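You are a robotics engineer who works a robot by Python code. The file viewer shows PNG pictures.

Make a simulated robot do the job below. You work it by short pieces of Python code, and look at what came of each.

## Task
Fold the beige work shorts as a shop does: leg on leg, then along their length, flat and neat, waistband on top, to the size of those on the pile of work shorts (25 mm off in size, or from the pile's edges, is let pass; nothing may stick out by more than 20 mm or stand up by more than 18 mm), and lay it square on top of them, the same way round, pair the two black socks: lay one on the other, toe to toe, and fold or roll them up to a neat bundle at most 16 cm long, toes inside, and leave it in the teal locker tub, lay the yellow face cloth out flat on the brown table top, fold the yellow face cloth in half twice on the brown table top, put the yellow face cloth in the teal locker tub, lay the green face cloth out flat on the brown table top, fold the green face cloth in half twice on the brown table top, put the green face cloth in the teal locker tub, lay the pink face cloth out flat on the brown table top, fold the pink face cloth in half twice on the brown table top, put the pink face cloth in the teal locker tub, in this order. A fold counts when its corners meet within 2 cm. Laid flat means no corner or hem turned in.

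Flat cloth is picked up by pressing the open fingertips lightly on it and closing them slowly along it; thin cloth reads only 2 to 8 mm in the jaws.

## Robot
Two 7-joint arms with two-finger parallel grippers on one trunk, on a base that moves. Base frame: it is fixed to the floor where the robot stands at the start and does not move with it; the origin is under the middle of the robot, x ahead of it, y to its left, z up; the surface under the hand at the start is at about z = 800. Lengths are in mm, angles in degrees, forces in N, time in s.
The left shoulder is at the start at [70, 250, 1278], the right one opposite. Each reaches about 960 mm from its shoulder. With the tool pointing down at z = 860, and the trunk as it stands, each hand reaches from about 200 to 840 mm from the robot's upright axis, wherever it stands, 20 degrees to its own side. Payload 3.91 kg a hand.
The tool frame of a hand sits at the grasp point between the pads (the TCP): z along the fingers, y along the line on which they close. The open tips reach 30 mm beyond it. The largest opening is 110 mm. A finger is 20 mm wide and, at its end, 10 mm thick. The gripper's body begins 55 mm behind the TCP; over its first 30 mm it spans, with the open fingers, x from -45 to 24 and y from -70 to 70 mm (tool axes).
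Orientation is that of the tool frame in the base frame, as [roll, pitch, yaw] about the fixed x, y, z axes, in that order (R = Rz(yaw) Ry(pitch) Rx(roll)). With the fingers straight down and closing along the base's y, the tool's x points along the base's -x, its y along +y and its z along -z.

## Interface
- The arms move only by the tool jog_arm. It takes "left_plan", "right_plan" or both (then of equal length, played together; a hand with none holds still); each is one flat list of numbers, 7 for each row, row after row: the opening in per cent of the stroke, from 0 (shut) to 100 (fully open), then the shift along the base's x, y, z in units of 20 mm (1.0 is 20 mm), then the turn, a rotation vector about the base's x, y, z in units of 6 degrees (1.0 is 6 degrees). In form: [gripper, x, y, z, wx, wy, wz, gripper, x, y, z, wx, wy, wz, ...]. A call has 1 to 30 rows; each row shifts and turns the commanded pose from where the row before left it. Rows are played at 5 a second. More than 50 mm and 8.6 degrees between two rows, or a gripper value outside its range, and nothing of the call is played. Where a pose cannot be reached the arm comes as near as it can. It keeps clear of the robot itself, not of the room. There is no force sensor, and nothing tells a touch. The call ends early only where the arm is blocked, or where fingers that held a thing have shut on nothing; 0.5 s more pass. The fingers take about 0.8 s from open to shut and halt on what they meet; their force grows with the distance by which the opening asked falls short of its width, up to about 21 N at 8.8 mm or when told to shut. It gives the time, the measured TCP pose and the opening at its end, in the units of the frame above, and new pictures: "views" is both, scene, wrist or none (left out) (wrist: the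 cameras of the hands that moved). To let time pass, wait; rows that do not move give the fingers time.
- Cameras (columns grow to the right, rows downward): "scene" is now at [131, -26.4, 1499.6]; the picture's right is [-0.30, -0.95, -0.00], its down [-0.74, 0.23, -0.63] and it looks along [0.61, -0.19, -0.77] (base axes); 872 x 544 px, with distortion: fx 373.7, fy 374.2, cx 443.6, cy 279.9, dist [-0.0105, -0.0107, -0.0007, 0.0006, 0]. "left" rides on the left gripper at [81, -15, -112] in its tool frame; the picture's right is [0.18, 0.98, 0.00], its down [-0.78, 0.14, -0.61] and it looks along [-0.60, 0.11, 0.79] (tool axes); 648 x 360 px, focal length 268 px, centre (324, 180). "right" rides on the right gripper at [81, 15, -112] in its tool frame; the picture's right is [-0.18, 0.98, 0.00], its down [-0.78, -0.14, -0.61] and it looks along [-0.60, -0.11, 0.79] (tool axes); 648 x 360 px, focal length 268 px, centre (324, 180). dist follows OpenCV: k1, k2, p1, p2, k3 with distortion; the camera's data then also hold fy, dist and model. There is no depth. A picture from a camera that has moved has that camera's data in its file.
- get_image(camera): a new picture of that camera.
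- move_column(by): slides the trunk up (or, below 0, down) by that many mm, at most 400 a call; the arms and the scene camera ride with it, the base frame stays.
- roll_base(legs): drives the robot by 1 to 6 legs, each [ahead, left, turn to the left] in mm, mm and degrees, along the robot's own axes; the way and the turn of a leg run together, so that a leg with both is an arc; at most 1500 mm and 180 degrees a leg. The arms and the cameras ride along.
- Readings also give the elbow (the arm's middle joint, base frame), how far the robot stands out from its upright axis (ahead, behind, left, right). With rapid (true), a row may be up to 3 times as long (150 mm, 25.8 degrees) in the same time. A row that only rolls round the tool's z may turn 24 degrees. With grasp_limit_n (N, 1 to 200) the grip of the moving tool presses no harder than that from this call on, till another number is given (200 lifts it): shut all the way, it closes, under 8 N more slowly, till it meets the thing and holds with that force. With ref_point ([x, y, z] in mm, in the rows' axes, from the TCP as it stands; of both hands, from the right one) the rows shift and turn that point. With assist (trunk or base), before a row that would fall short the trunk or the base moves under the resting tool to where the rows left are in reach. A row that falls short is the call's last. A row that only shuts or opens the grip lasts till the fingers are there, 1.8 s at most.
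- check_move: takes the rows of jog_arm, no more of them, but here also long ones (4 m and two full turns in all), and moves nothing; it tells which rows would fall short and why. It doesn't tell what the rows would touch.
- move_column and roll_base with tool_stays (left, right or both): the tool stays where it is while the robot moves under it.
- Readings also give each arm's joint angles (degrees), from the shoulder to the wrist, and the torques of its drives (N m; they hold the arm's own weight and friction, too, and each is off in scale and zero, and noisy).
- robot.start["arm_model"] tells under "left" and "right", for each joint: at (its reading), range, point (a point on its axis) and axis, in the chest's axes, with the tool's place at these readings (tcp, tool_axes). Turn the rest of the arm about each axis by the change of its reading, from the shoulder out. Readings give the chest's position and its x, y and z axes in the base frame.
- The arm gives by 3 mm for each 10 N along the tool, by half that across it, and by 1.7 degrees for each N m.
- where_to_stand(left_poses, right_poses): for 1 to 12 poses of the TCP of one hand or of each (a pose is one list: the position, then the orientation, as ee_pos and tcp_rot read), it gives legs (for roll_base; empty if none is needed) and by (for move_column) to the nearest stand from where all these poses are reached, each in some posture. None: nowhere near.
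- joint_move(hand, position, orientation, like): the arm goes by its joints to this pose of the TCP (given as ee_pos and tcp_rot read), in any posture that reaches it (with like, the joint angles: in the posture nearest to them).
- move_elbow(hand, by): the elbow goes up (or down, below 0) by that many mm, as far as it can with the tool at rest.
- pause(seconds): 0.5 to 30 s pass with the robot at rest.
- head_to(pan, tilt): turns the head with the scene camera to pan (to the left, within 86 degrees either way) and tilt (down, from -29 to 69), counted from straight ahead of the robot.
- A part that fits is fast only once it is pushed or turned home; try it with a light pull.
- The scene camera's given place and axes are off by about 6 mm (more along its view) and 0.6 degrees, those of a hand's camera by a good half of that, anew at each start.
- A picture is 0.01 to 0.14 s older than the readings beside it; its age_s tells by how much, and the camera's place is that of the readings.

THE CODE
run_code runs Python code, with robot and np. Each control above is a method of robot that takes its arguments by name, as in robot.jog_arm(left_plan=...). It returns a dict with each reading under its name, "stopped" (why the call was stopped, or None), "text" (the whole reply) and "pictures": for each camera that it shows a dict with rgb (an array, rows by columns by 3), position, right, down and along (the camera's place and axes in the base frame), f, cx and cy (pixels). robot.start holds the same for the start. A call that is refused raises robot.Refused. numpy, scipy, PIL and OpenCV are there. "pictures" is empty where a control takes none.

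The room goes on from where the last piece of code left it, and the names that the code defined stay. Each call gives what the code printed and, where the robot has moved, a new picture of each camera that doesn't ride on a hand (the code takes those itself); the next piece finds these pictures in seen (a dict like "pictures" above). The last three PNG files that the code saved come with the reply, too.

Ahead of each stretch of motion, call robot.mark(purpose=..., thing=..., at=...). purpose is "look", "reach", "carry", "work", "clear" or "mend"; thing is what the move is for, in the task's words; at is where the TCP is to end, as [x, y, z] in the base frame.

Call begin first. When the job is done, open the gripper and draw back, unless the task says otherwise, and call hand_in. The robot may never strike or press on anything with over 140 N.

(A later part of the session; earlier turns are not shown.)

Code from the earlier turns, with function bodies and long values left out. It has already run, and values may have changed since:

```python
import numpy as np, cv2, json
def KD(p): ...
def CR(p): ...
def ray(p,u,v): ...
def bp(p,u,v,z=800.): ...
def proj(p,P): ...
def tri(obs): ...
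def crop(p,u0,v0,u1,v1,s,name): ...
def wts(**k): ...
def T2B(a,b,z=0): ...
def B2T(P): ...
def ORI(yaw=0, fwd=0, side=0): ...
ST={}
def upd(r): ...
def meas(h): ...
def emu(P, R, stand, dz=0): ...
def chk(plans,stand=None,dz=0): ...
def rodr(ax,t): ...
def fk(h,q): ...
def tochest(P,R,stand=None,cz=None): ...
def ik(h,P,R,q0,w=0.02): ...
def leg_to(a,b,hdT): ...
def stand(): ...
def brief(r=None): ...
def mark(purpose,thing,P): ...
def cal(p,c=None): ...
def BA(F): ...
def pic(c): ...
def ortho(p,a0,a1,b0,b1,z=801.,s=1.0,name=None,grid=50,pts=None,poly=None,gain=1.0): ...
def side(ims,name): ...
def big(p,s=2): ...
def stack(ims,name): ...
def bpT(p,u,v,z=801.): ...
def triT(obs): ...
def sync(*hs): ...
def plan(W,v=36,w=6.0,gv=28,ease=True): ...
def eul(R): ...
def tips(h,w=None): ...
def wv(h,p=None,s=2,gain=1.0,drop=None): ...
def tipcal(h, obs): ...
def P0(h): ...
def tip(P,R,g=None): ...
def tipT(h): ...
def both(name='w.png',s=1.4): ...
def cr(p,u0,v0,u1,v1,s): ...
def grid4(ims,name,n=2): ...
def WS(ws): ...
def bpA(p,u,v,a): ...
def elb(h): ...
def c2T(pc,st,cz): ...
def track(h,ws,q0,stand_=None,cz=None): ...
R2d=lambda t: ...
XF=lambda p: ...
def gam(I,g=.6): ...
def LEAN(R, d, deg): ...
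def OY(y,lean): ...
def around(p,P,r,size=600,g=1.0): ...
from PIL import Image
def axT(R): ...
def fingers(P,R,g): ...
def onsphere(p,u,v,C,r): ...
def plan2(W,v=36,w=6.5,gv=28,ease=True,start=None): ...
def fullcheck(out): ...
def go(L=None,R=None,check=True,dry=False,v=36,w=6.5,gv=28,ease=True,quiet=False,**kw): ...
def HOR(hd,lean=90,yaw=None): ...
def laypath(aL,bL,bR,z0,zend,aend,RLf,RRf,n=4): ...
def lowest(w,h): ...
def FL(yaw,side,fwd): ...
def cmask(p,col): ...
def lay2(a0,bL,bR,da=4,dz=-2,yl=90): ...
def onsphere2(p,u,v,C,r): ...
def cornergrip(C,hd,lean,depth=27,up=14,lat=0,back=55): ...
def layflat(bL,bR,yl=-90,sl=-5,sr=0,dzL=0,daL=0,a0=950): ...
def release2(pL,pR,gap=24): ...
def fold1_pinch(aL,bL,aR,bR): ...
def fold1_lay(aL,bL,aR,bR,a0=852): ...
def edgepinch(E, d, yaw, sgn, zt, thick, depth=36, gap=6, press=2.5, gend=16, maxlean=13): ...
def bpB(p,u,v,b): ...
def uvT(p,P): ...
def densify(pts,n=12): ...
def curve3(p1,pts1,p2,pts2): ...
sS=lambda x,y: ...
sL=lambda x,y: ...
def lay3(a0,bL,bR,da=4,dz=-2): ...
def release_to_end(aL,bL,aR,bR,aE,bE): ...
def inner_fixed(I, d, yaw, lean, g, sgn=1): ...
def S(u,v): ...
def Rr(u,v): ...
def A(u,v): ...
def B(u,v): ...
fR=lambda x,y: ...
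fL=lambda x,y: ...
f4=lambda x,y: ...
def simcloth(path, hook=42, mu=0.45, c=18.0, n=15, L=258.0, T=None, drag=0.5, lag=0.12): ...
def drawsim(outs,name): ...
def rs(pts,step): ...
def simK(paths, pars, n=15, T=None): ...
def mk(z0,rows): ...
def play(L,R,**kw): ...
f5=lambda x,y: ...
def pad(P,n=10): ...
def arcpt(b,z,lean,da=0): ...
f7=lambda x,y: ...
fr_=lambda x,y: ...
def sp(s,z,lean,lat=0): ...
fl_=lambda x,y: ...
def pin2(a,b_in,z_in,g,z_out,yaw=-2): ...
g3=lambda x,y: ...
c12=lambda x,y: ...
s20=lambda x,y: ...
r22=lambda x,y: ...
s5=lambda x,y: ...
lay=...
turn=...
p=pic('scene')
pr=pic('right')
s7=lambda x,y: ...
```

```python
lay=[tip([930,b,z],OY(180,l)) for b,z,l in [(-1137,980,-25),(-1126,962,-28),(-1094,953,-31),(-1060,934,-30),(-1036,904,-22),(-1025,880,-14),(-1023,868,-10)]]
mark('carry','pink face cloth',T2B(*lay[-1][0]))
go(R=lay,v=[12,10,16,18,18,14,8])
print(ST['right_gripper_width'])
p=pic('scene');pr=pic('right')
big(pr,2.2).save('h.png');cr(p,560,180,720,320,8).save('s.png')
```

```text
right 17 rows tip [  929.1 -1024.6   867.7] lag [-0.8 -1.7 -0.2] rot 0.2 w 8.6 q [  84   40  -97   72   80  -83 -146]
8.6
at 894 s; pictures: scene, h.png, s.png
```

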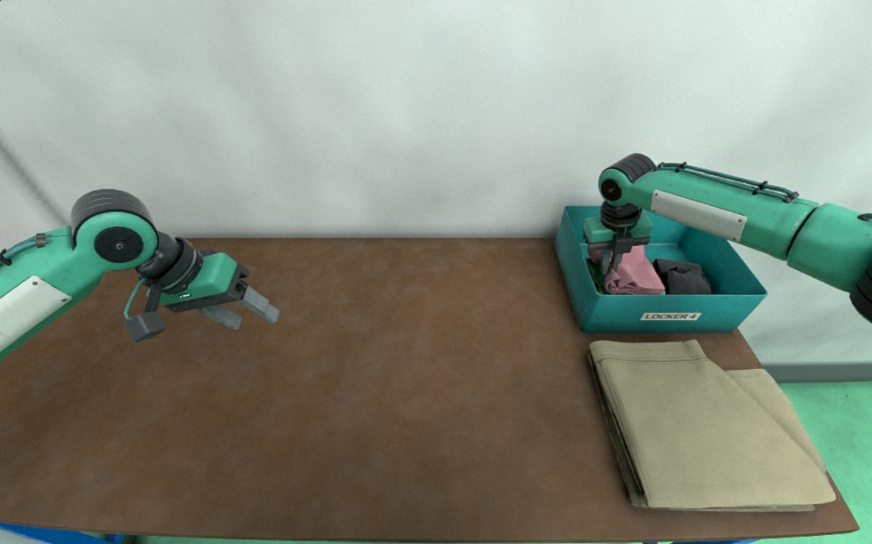

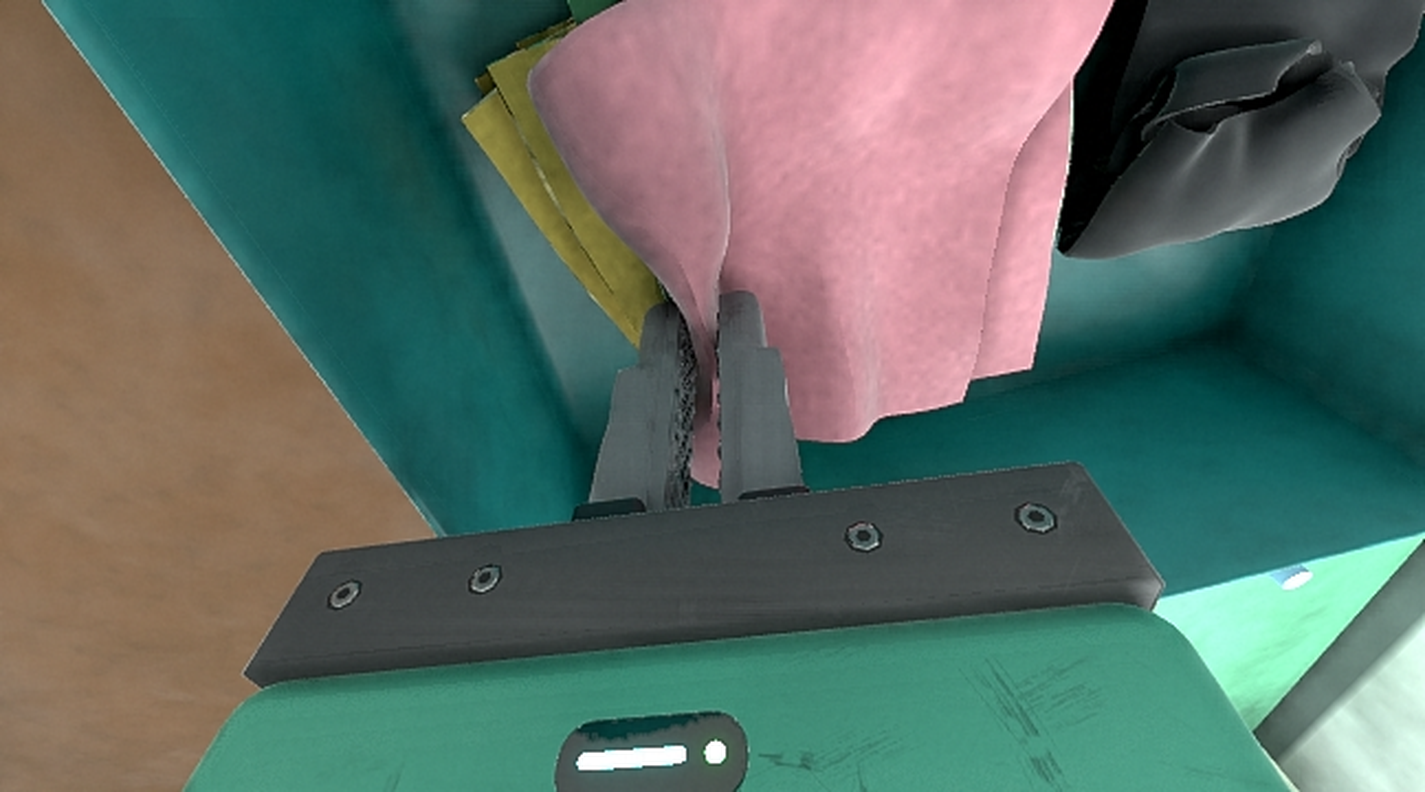

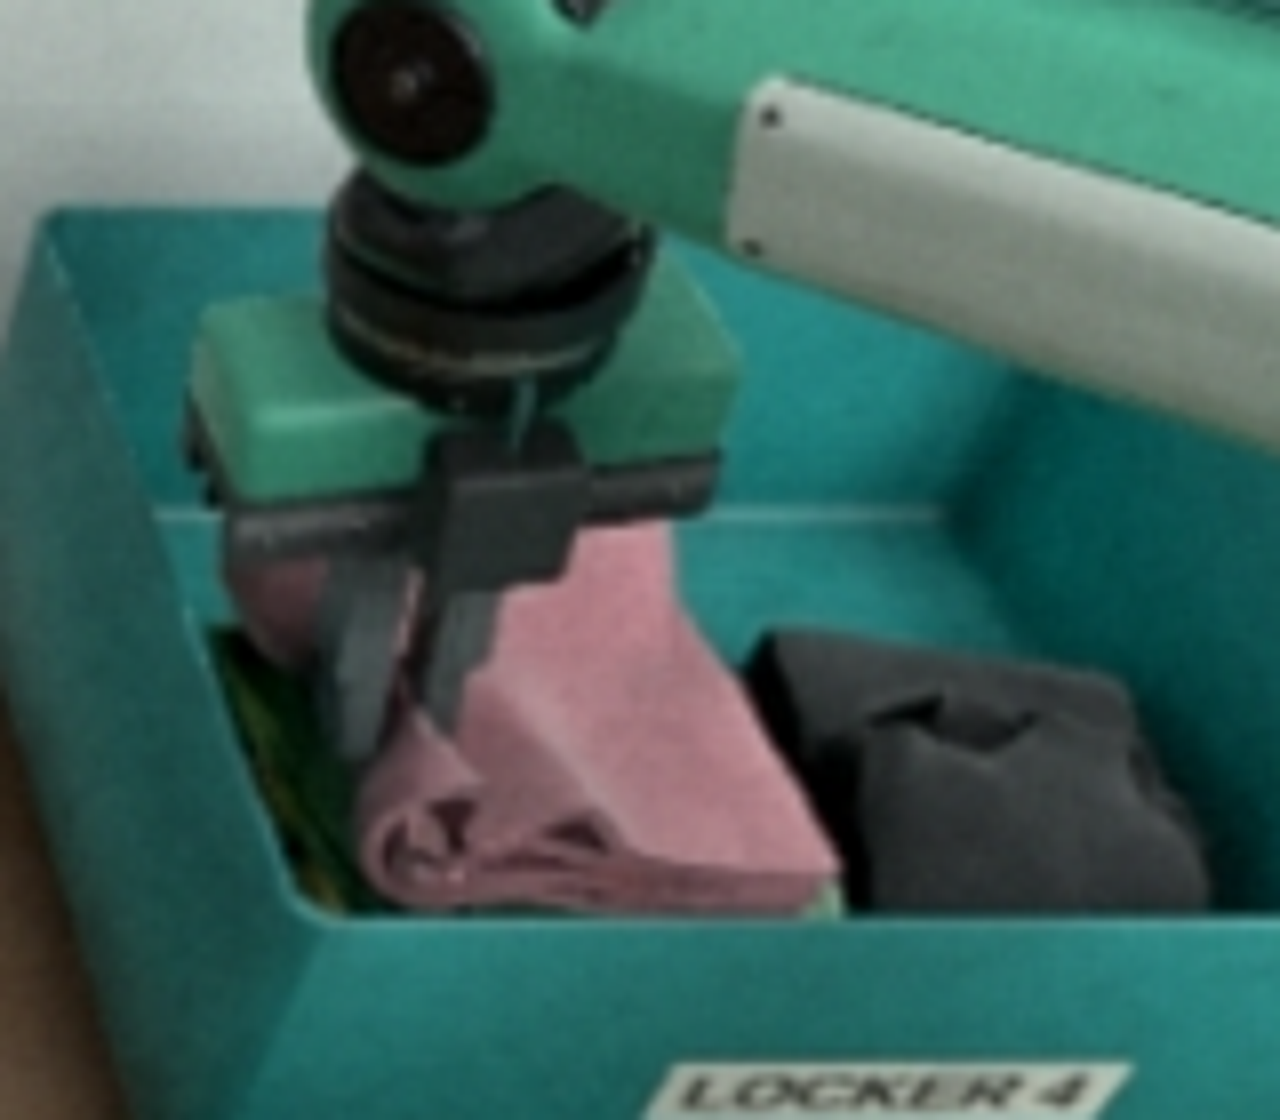

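```python
mark('clear','pink face cloth',T2B(*tip([905,-1085,945],OY(180,0))[0]))
go(R=[tip([930,-1014,868],OY(180,-8),28),tip([929,-1016,915],OY(180,-6),32),tip([905,-1085,945],OY(180,0),34)],v=[6,14,20],gv=8)
upd(robot.pause(seconds=0.8))
p=pic('scene');pr=pic('right')
big(pr,2.2).save('h.png');cr(p,570,200,700,310,10).save('s.png')
```

```text
right 13 rows tip [  904.8 -1086.9   945.1] lag [-0.2 -2.   0.1] rot 0.2 w 33.5 q [  87   51  -91   76   89  -86 -155]
at 898 s; pictures: scene, h.png, s.png
```

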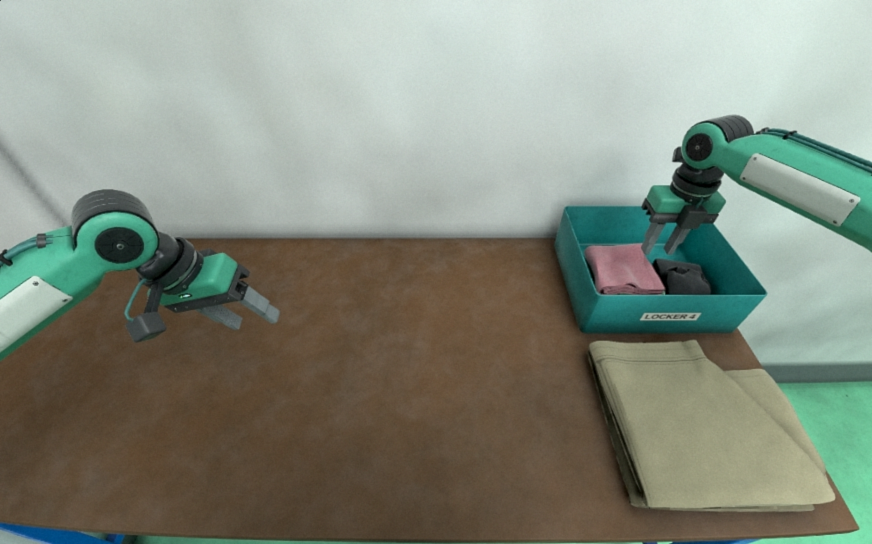

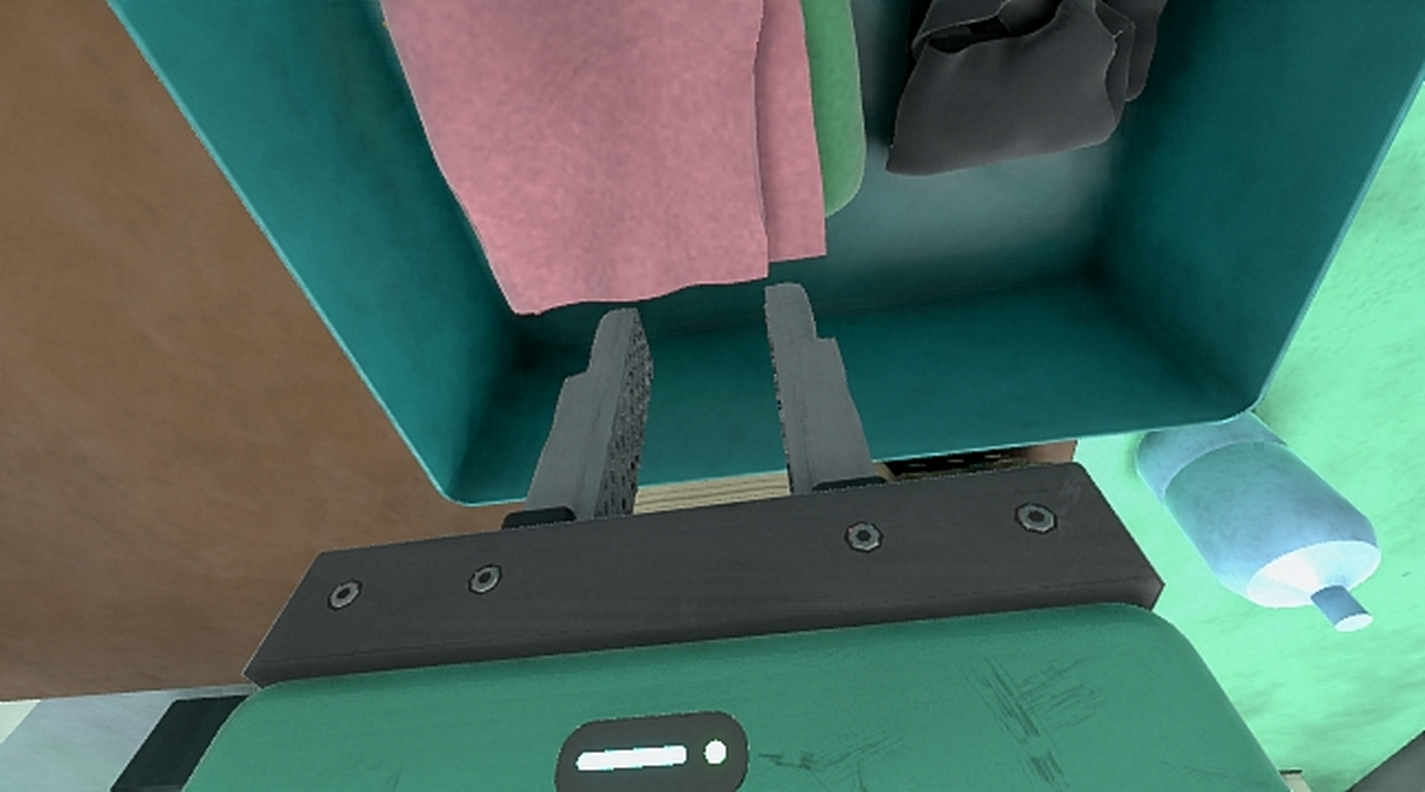

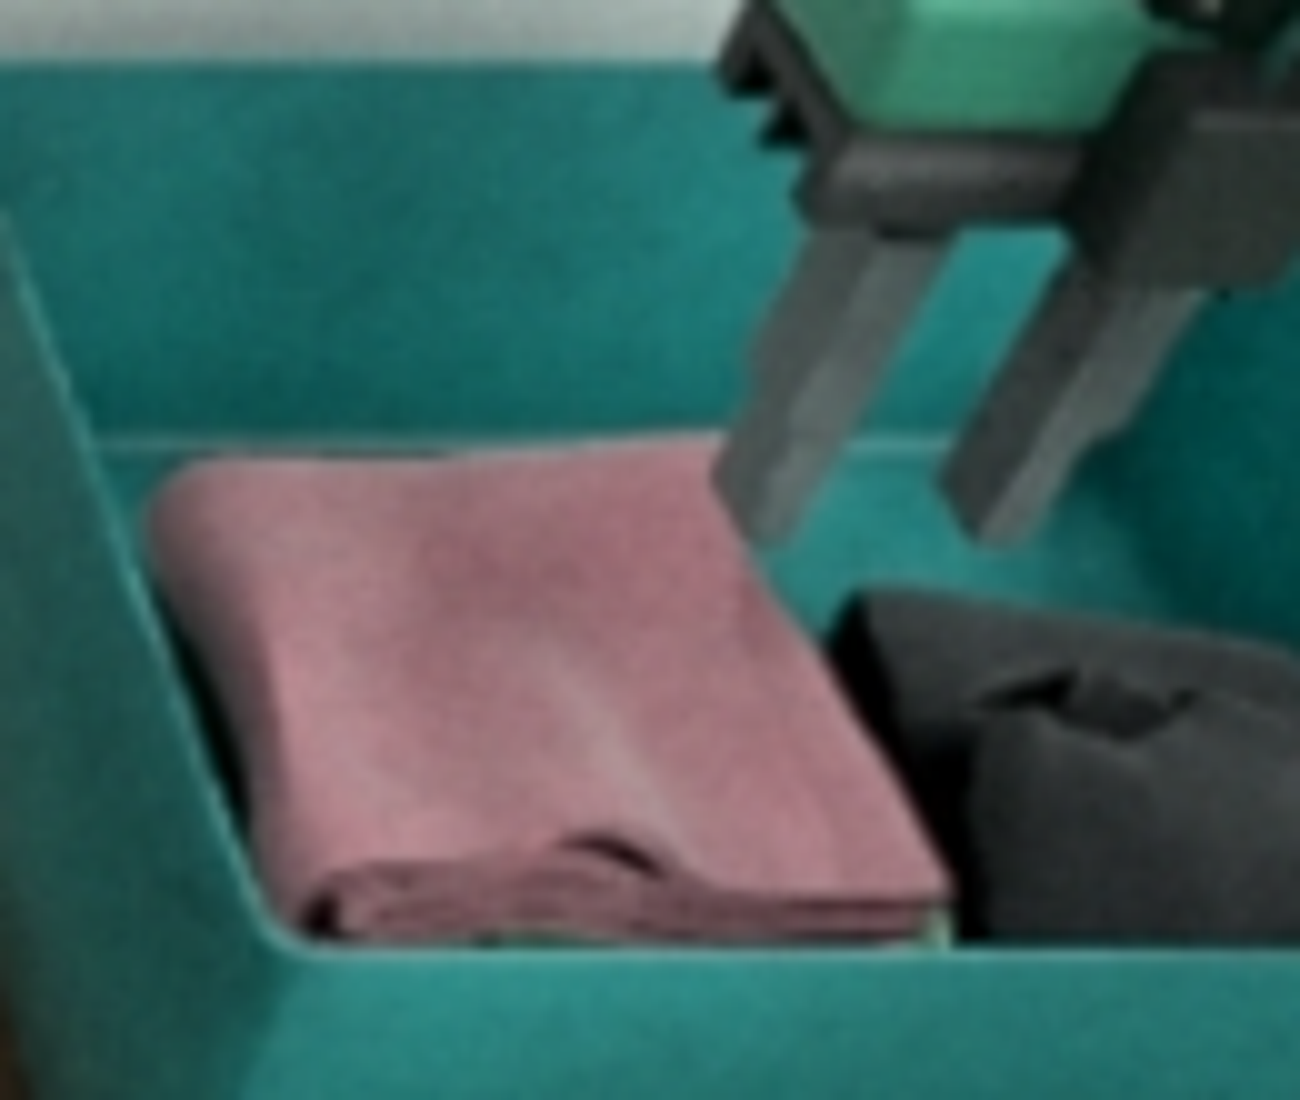

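```python
s10=lambda x,y:(570+x/10,200+y/10)
T2=triT([(p,*s10(953,888)),(pr,*r22(826,254))]);print('T2',T2)
for z in (860,864,868,872): print(z,'T1',bpT(pr,*r22(767,275),z),'T2',bpT(pr,*r22(826,254),z), 'T1 hem',bpT(pr,*r22(758,170),z),bpT(pr,*r22(755,60),z))
for a in (878,884,890): print('B',bpA(p,*s10(912,928),a))
print('ridge',bpA(p,*s10(595,830),884),'spine',bpT(pr,*r22(515,312),860),bpT(pr,*r22(440,170),860))
ims=[pic('scene')['rgb'].astype(float) for _ in range(6)]
av=Image.fromarray(np.mean(ims,0).astype('uint8')[275:300,592:672]).resize((80*20,25*20),Image.BICUBIC); av.save('s.png')
```

```text
T2 (array([  882.2, -1128.9,   864.4]), array([0.6, 0.6]))
860 T1 [  875.5 -1104.1   860. ] T2 [  880.4 -1128.9   860. ] T1 hem [  918.5 -1106.2   860. ] [  954.3 -1110.1   860. ]
864 T1 [  877.5 -1104.    864. ] T2 [  882.4 -1128.4   864. ] T1 hem [  919.7 -1106.1   864. ] [  954.9 -1110.    864. ]
868 T1 [  879.5 -1104.    868. ] T2 [  884.3 -1127.9   868. ] T1 hem [  921.  -1106.1   868. ] [  955.5 -1109.8   868. ]
872 T1 [  881.6 -1104.    872. ] T2 [  886.2 -1127.4   872. ] T1 hem [  922.2 -1106.    872. ] [  956.1 -1109.7   872. ]
B [  878.  -1122.5   856.8]
B [  884.  -1127.7   850.1]
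B [  890.  -1132.9   843.4]
ridge [  884.  -1050.7   880.1] spine [ 877.9 -994.1  860. ] [ 939.9 -989.9  860. ]
at 898 s; pictures: s.png
```

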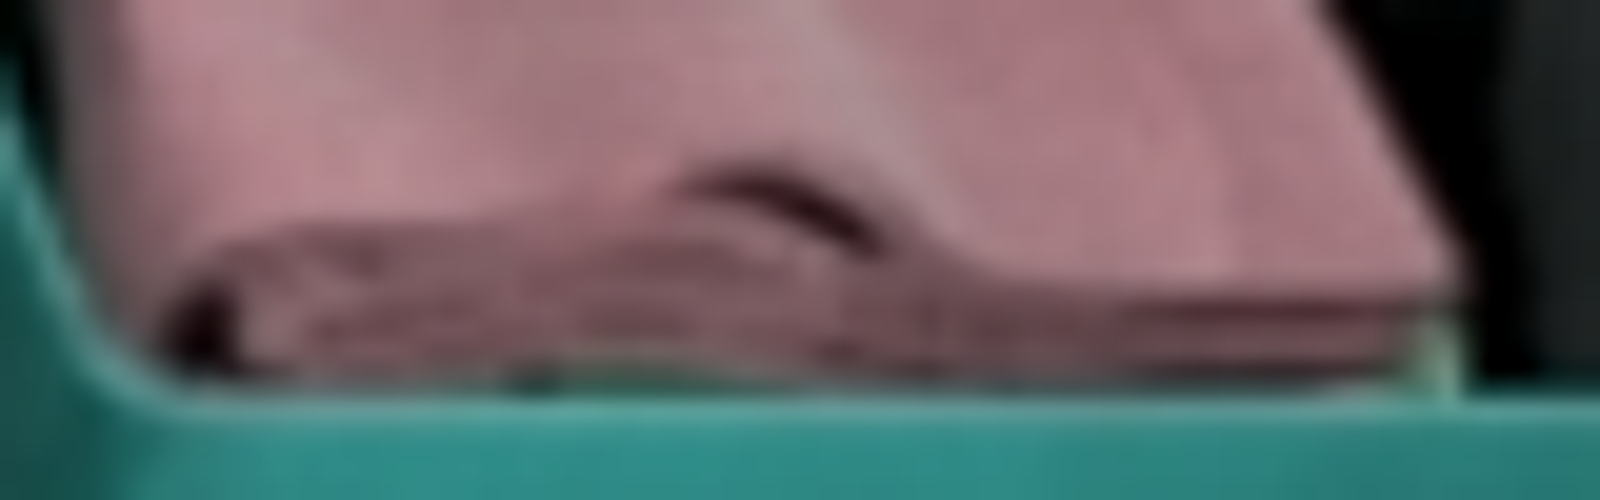

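```python
def pin180(a,b_in,z_in,g,z_out):
    lean=np.degrees(np.arcsin((z_in-z_out)/(g+10)))
    return ([a,b_in-g/2,(z_in+z_out)/2],OY(180,lean),g)
W=[pin180(897,-1078,859.5,g,zo) for g,zo in [(34,863.5),(24,863),(13,862)]]
for w in W: print(fingers(*w))
mark('mend','pink face cloth',T2B(*tip(*W[0])[0]))
go(R=[tip(np.array(W[0][0])+[0,0,24],W[0][1],34),tip(*W[0])],v=[18,7])
p=pic('scene');pr=pic('right')
cr(pr,220,40,460,240,5).save('h.png');cr(p,590,240,690,305,13).save('s.png')
```

```text
(array([  897. , -1073.1,   859.5]), array([  897. , -1116.9,   863.5]))
(array([  897. , -1073.1,   859.5]), array([  897. , -1106.9,   863. ]))
(array([  897. , -1073.1,   859.5]), array([  897. , -1095.9,   862. ]))
right 8 rows tip [  896.  -1096.4   860.9] lag [-0.8 -1.5 -0.6] rot 0.5 w 33.5 q [  82   50  -96   76   83  -80 -153]
at 900 s; pictures: scene, h.png, s.png
```

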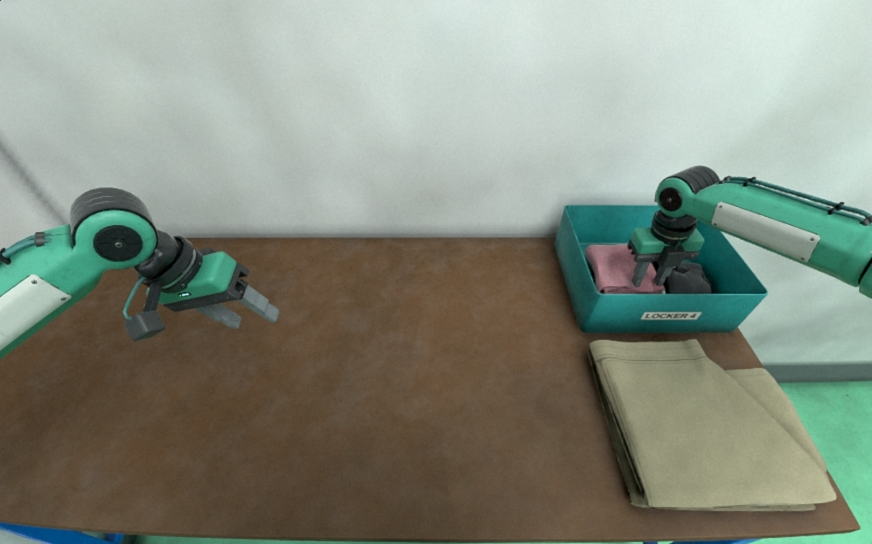

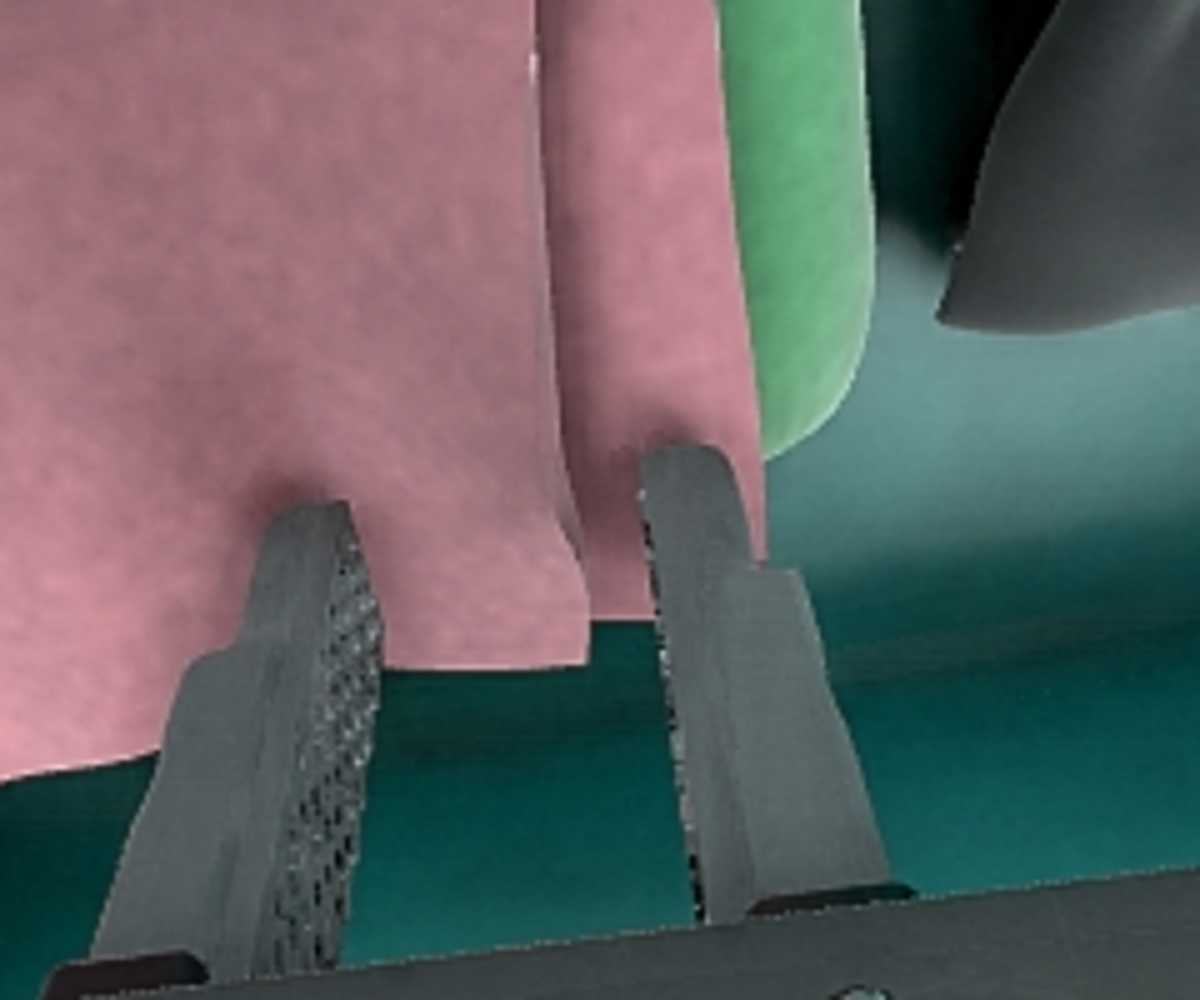

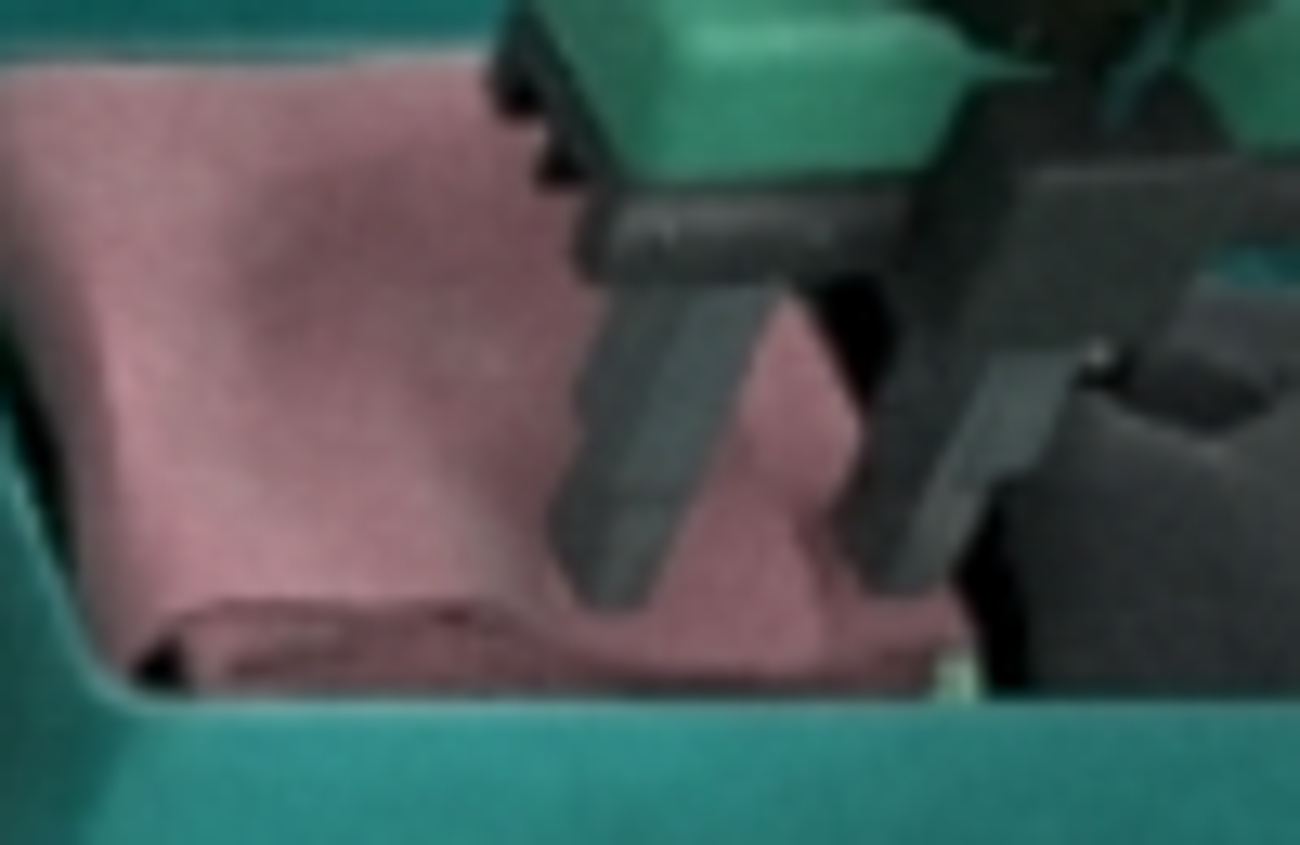

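```python
W=[pin180(897,-1078,zi,g,zo) for g,zi,zo in [(34,856,858),(24,856,857.5),(13,856,857)]]
go(R=[tip(*W[0]),tip(*W[1]),tip(*W[2]),(None,None,0)],v=5,gv=5,ease=False)
p=pic('scene');pr=pic('right')
cr(pr,220,40,460,240,5).save('h.png');cr(p,590,240,690,305,13).save('s.png')
```

```text
right 7 rows tip [  896.5 -1086.5   856.2] lag [-0.4 -2.  -0.3] rot 0.3 w 4.3 q [  81   50  -94   76   85  -79 -153]
at 907 s; pictures: scene, h.png, s.png
```

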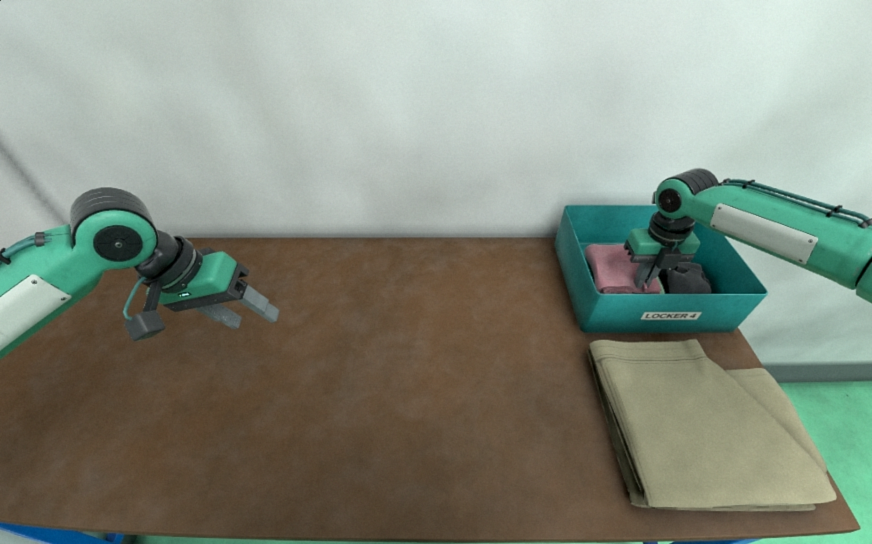

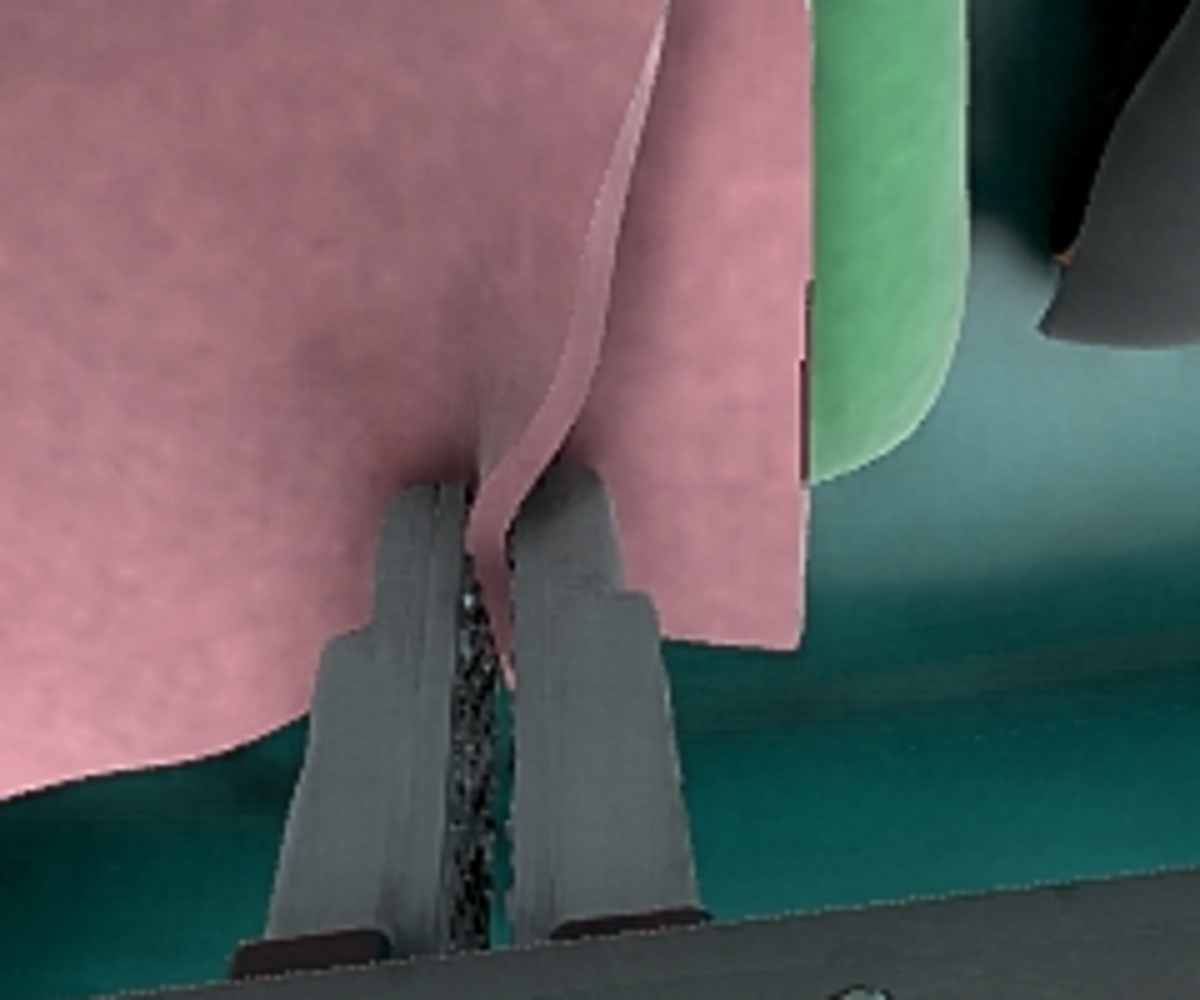

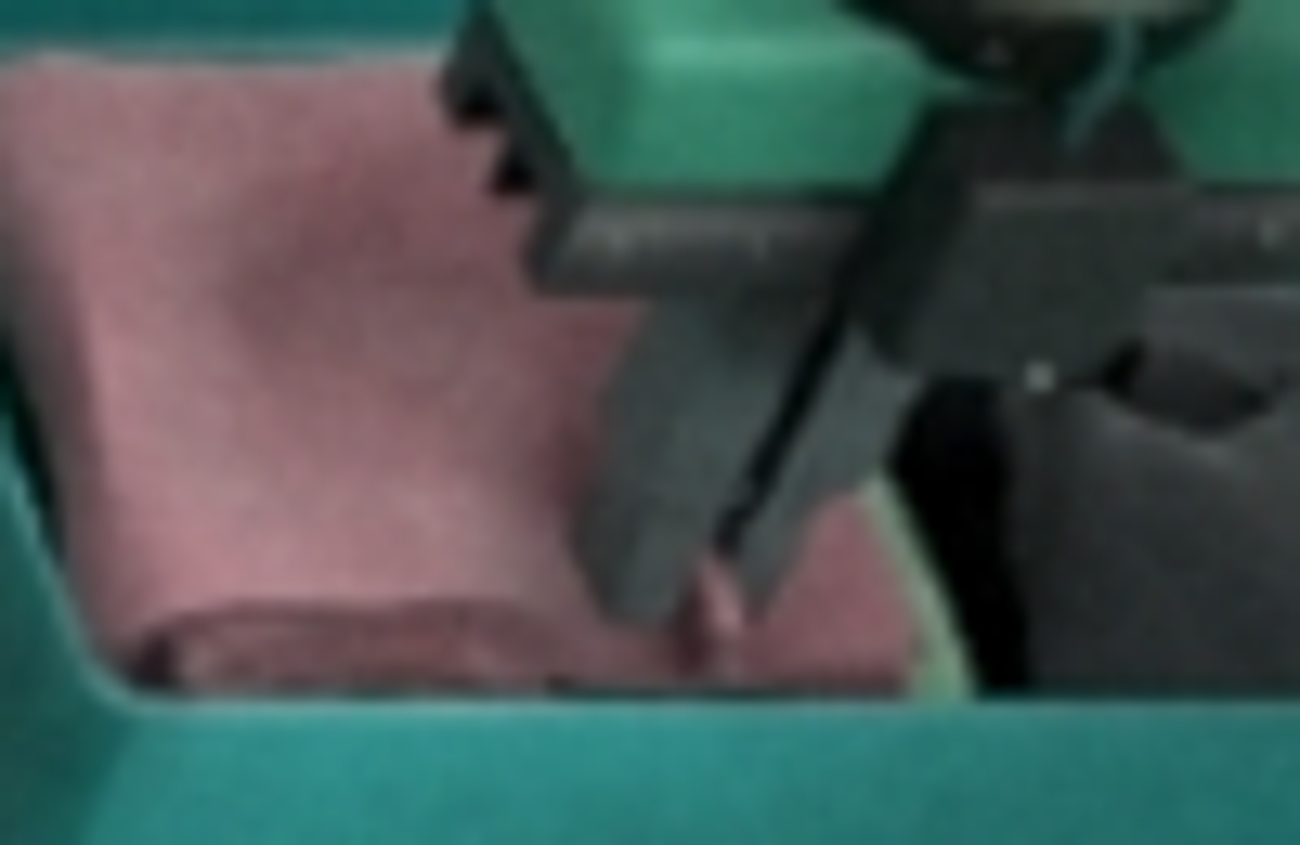

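```python
pk=[([898,-1082,890],2),([899,-1078,914],12),([899,-1100,906],22),([899,-1113,888],31),([899,-1117,874],38)]
Rw=[tip(P_,OY(180,l)) for P_,l in pk]; print(lowest(Rw[-1],'right'))
mark('mend','pink face cloth',T2B(*Rw[-1][0]))
go(R=Rw,v=12)
p=pic('scene');pr=pic('right')
cr(pr,200,20,460,240,4.5).save('h.png');cr(p,580,235,690,305,12).save('s.png')
```

```text
{'body': np.float64(902.8), 'tip': np.float64(866.6), 'cam': np.float64(957.6)}
14 rows; CHECK: right hand would fall short: row 11, 12, 13, 14 (row 11: joint 7 at its end (1 is at the shoulder); short by 7.0 mm and 2.0 degrees; another posture of the arm reaches the last pose; with assist the robot looks for a place from which the rows are in reach)
Traceback (most recent call last):
  File "code344", line 4, in <module>
    go(R=Rw,v=12)
    ~~^^^^^^^^^^^
  File "code95", line 52, in go
    if not ok: raise RuntimeError('not moved')
               ^^^^^^^^^^^^^^^^^^^^^^^^^^^^^^^
RuntimeError: not moved
at 907 s; pictures: scene
```

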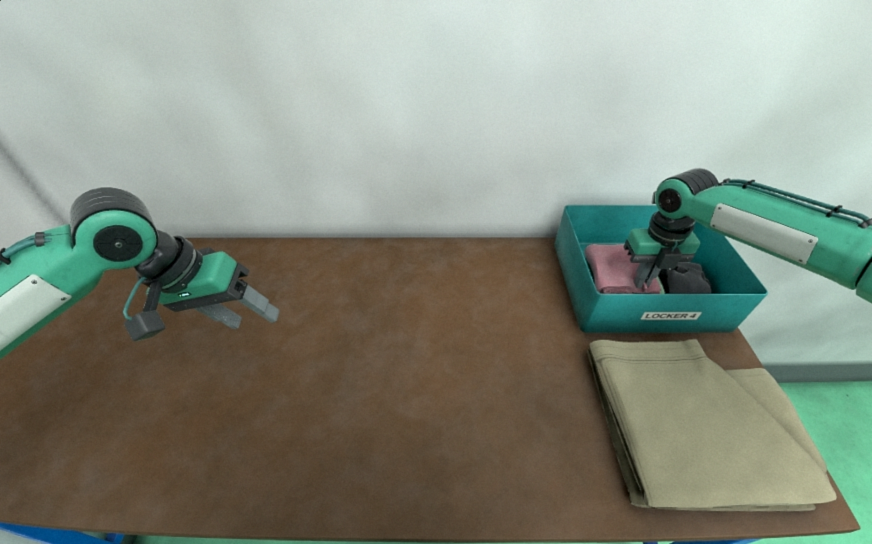

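```python
pk=[([898,-1082,890],179,2),([899,-1078,914],177,10),([899,-1100,906],175,17),([899,-1114,888],174,22),([899,-1118,873],173,26)]
Rw=[tip(P_,OY(y,l)) for P_,y,l in pk]; print(lowest(Rw[-1],'right'))
mark('mend','pink face cloth',T2B(*Rw[-1][0]))
go(R=Rw,v=12)
p=pic('scene');pr=pic('right')
cr(pr,200,20,460,240,4.5).save('h.png');cr(p,580,235,690,305,12).save('s.png')
```

```text
{'body': np.float64(922.2), 'tip': np.float64(867.7), 'cam': np.float64(978.1)}
right 13 rows tip [  898.8 -1120.1   872.4] lag [-0.1 -2.1 -0.6] rot 0.2 w 2.7 q [  74   57  -83   65  110  -75 -170]
at 910 s; pictures: scene, h.png, s.png
```

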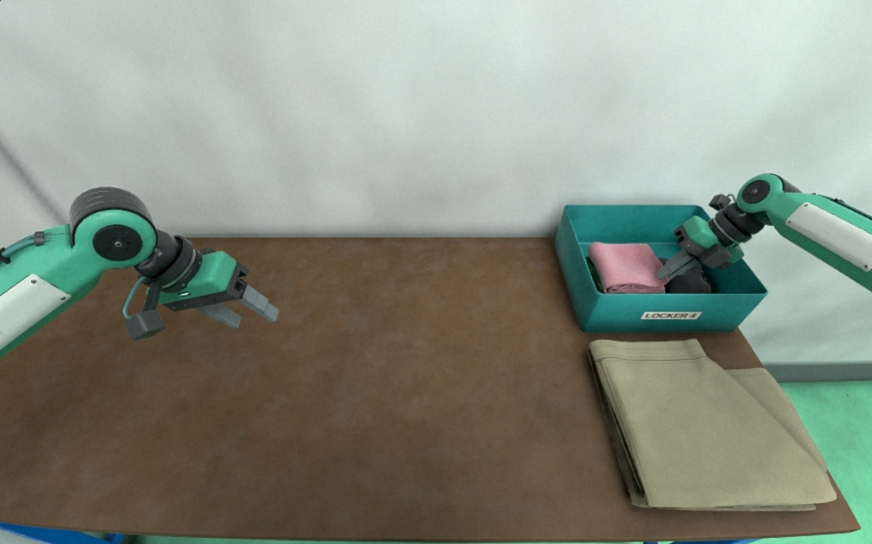

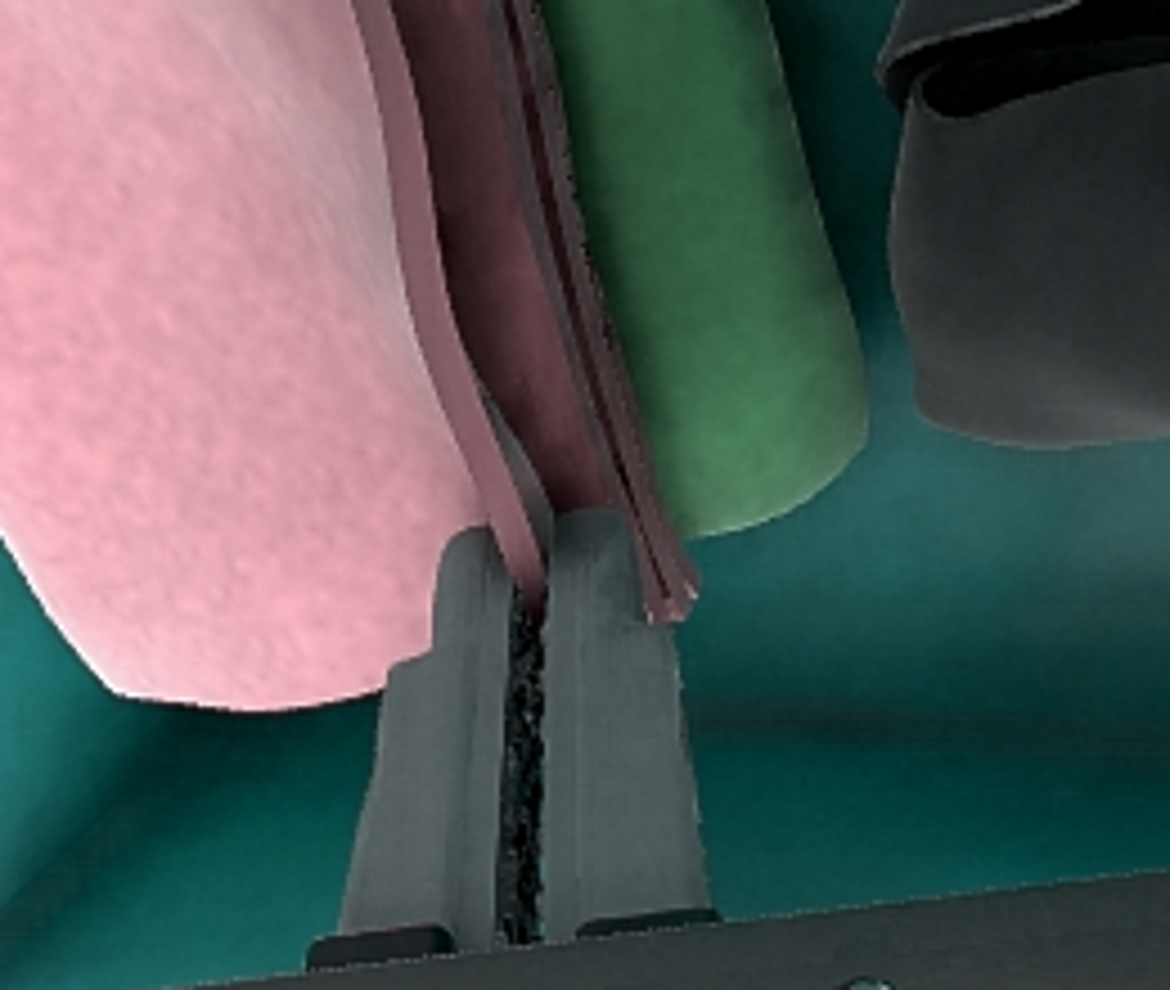

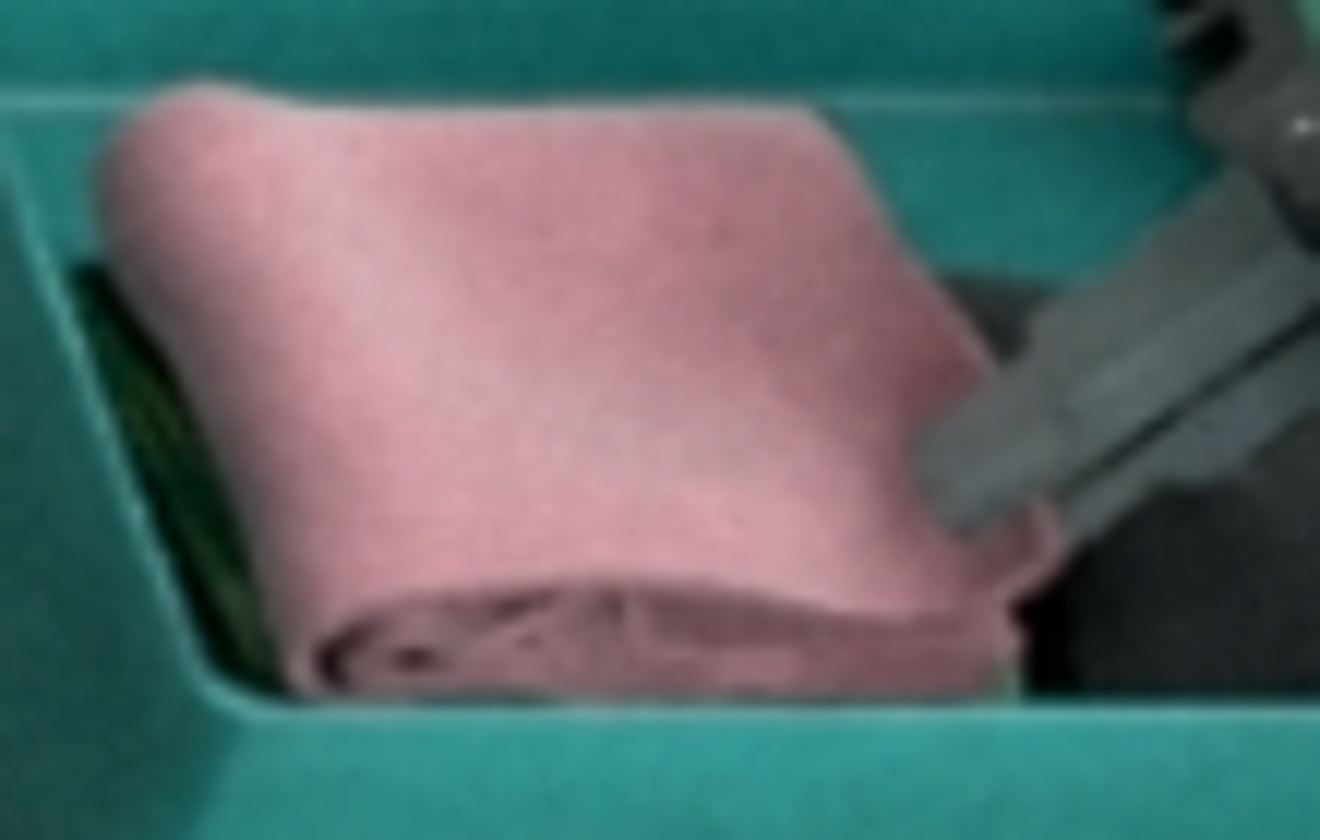

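```python
Rw=[tip([899,-1118,876],OY(172,25),18),tip([899,-1140,880],OY(170,22),22),tip([912,-1150,945],OY(165,10),34)]
mark('clear','pink face cloth',T2B(*Rw[-1][0]))
go(R=Rw,v=[6,10,18],gv=7)
upd(robot.pause(seconds=1.0))
p=pic('scene');pr=pic('right')
big(pr,2.2).save('h.png');cr(p,580,235,690,305,12).save('s.png')
```

```text
right 11 rows tip [  911.2 -1151.4   945. ] lag [-0.8 -1.5 -0. ] rot 0.2 w 34.3 q [  85   56  -87   68   97  -83 -154]
at 913 s; pictures: scene, h.png, s.png
```

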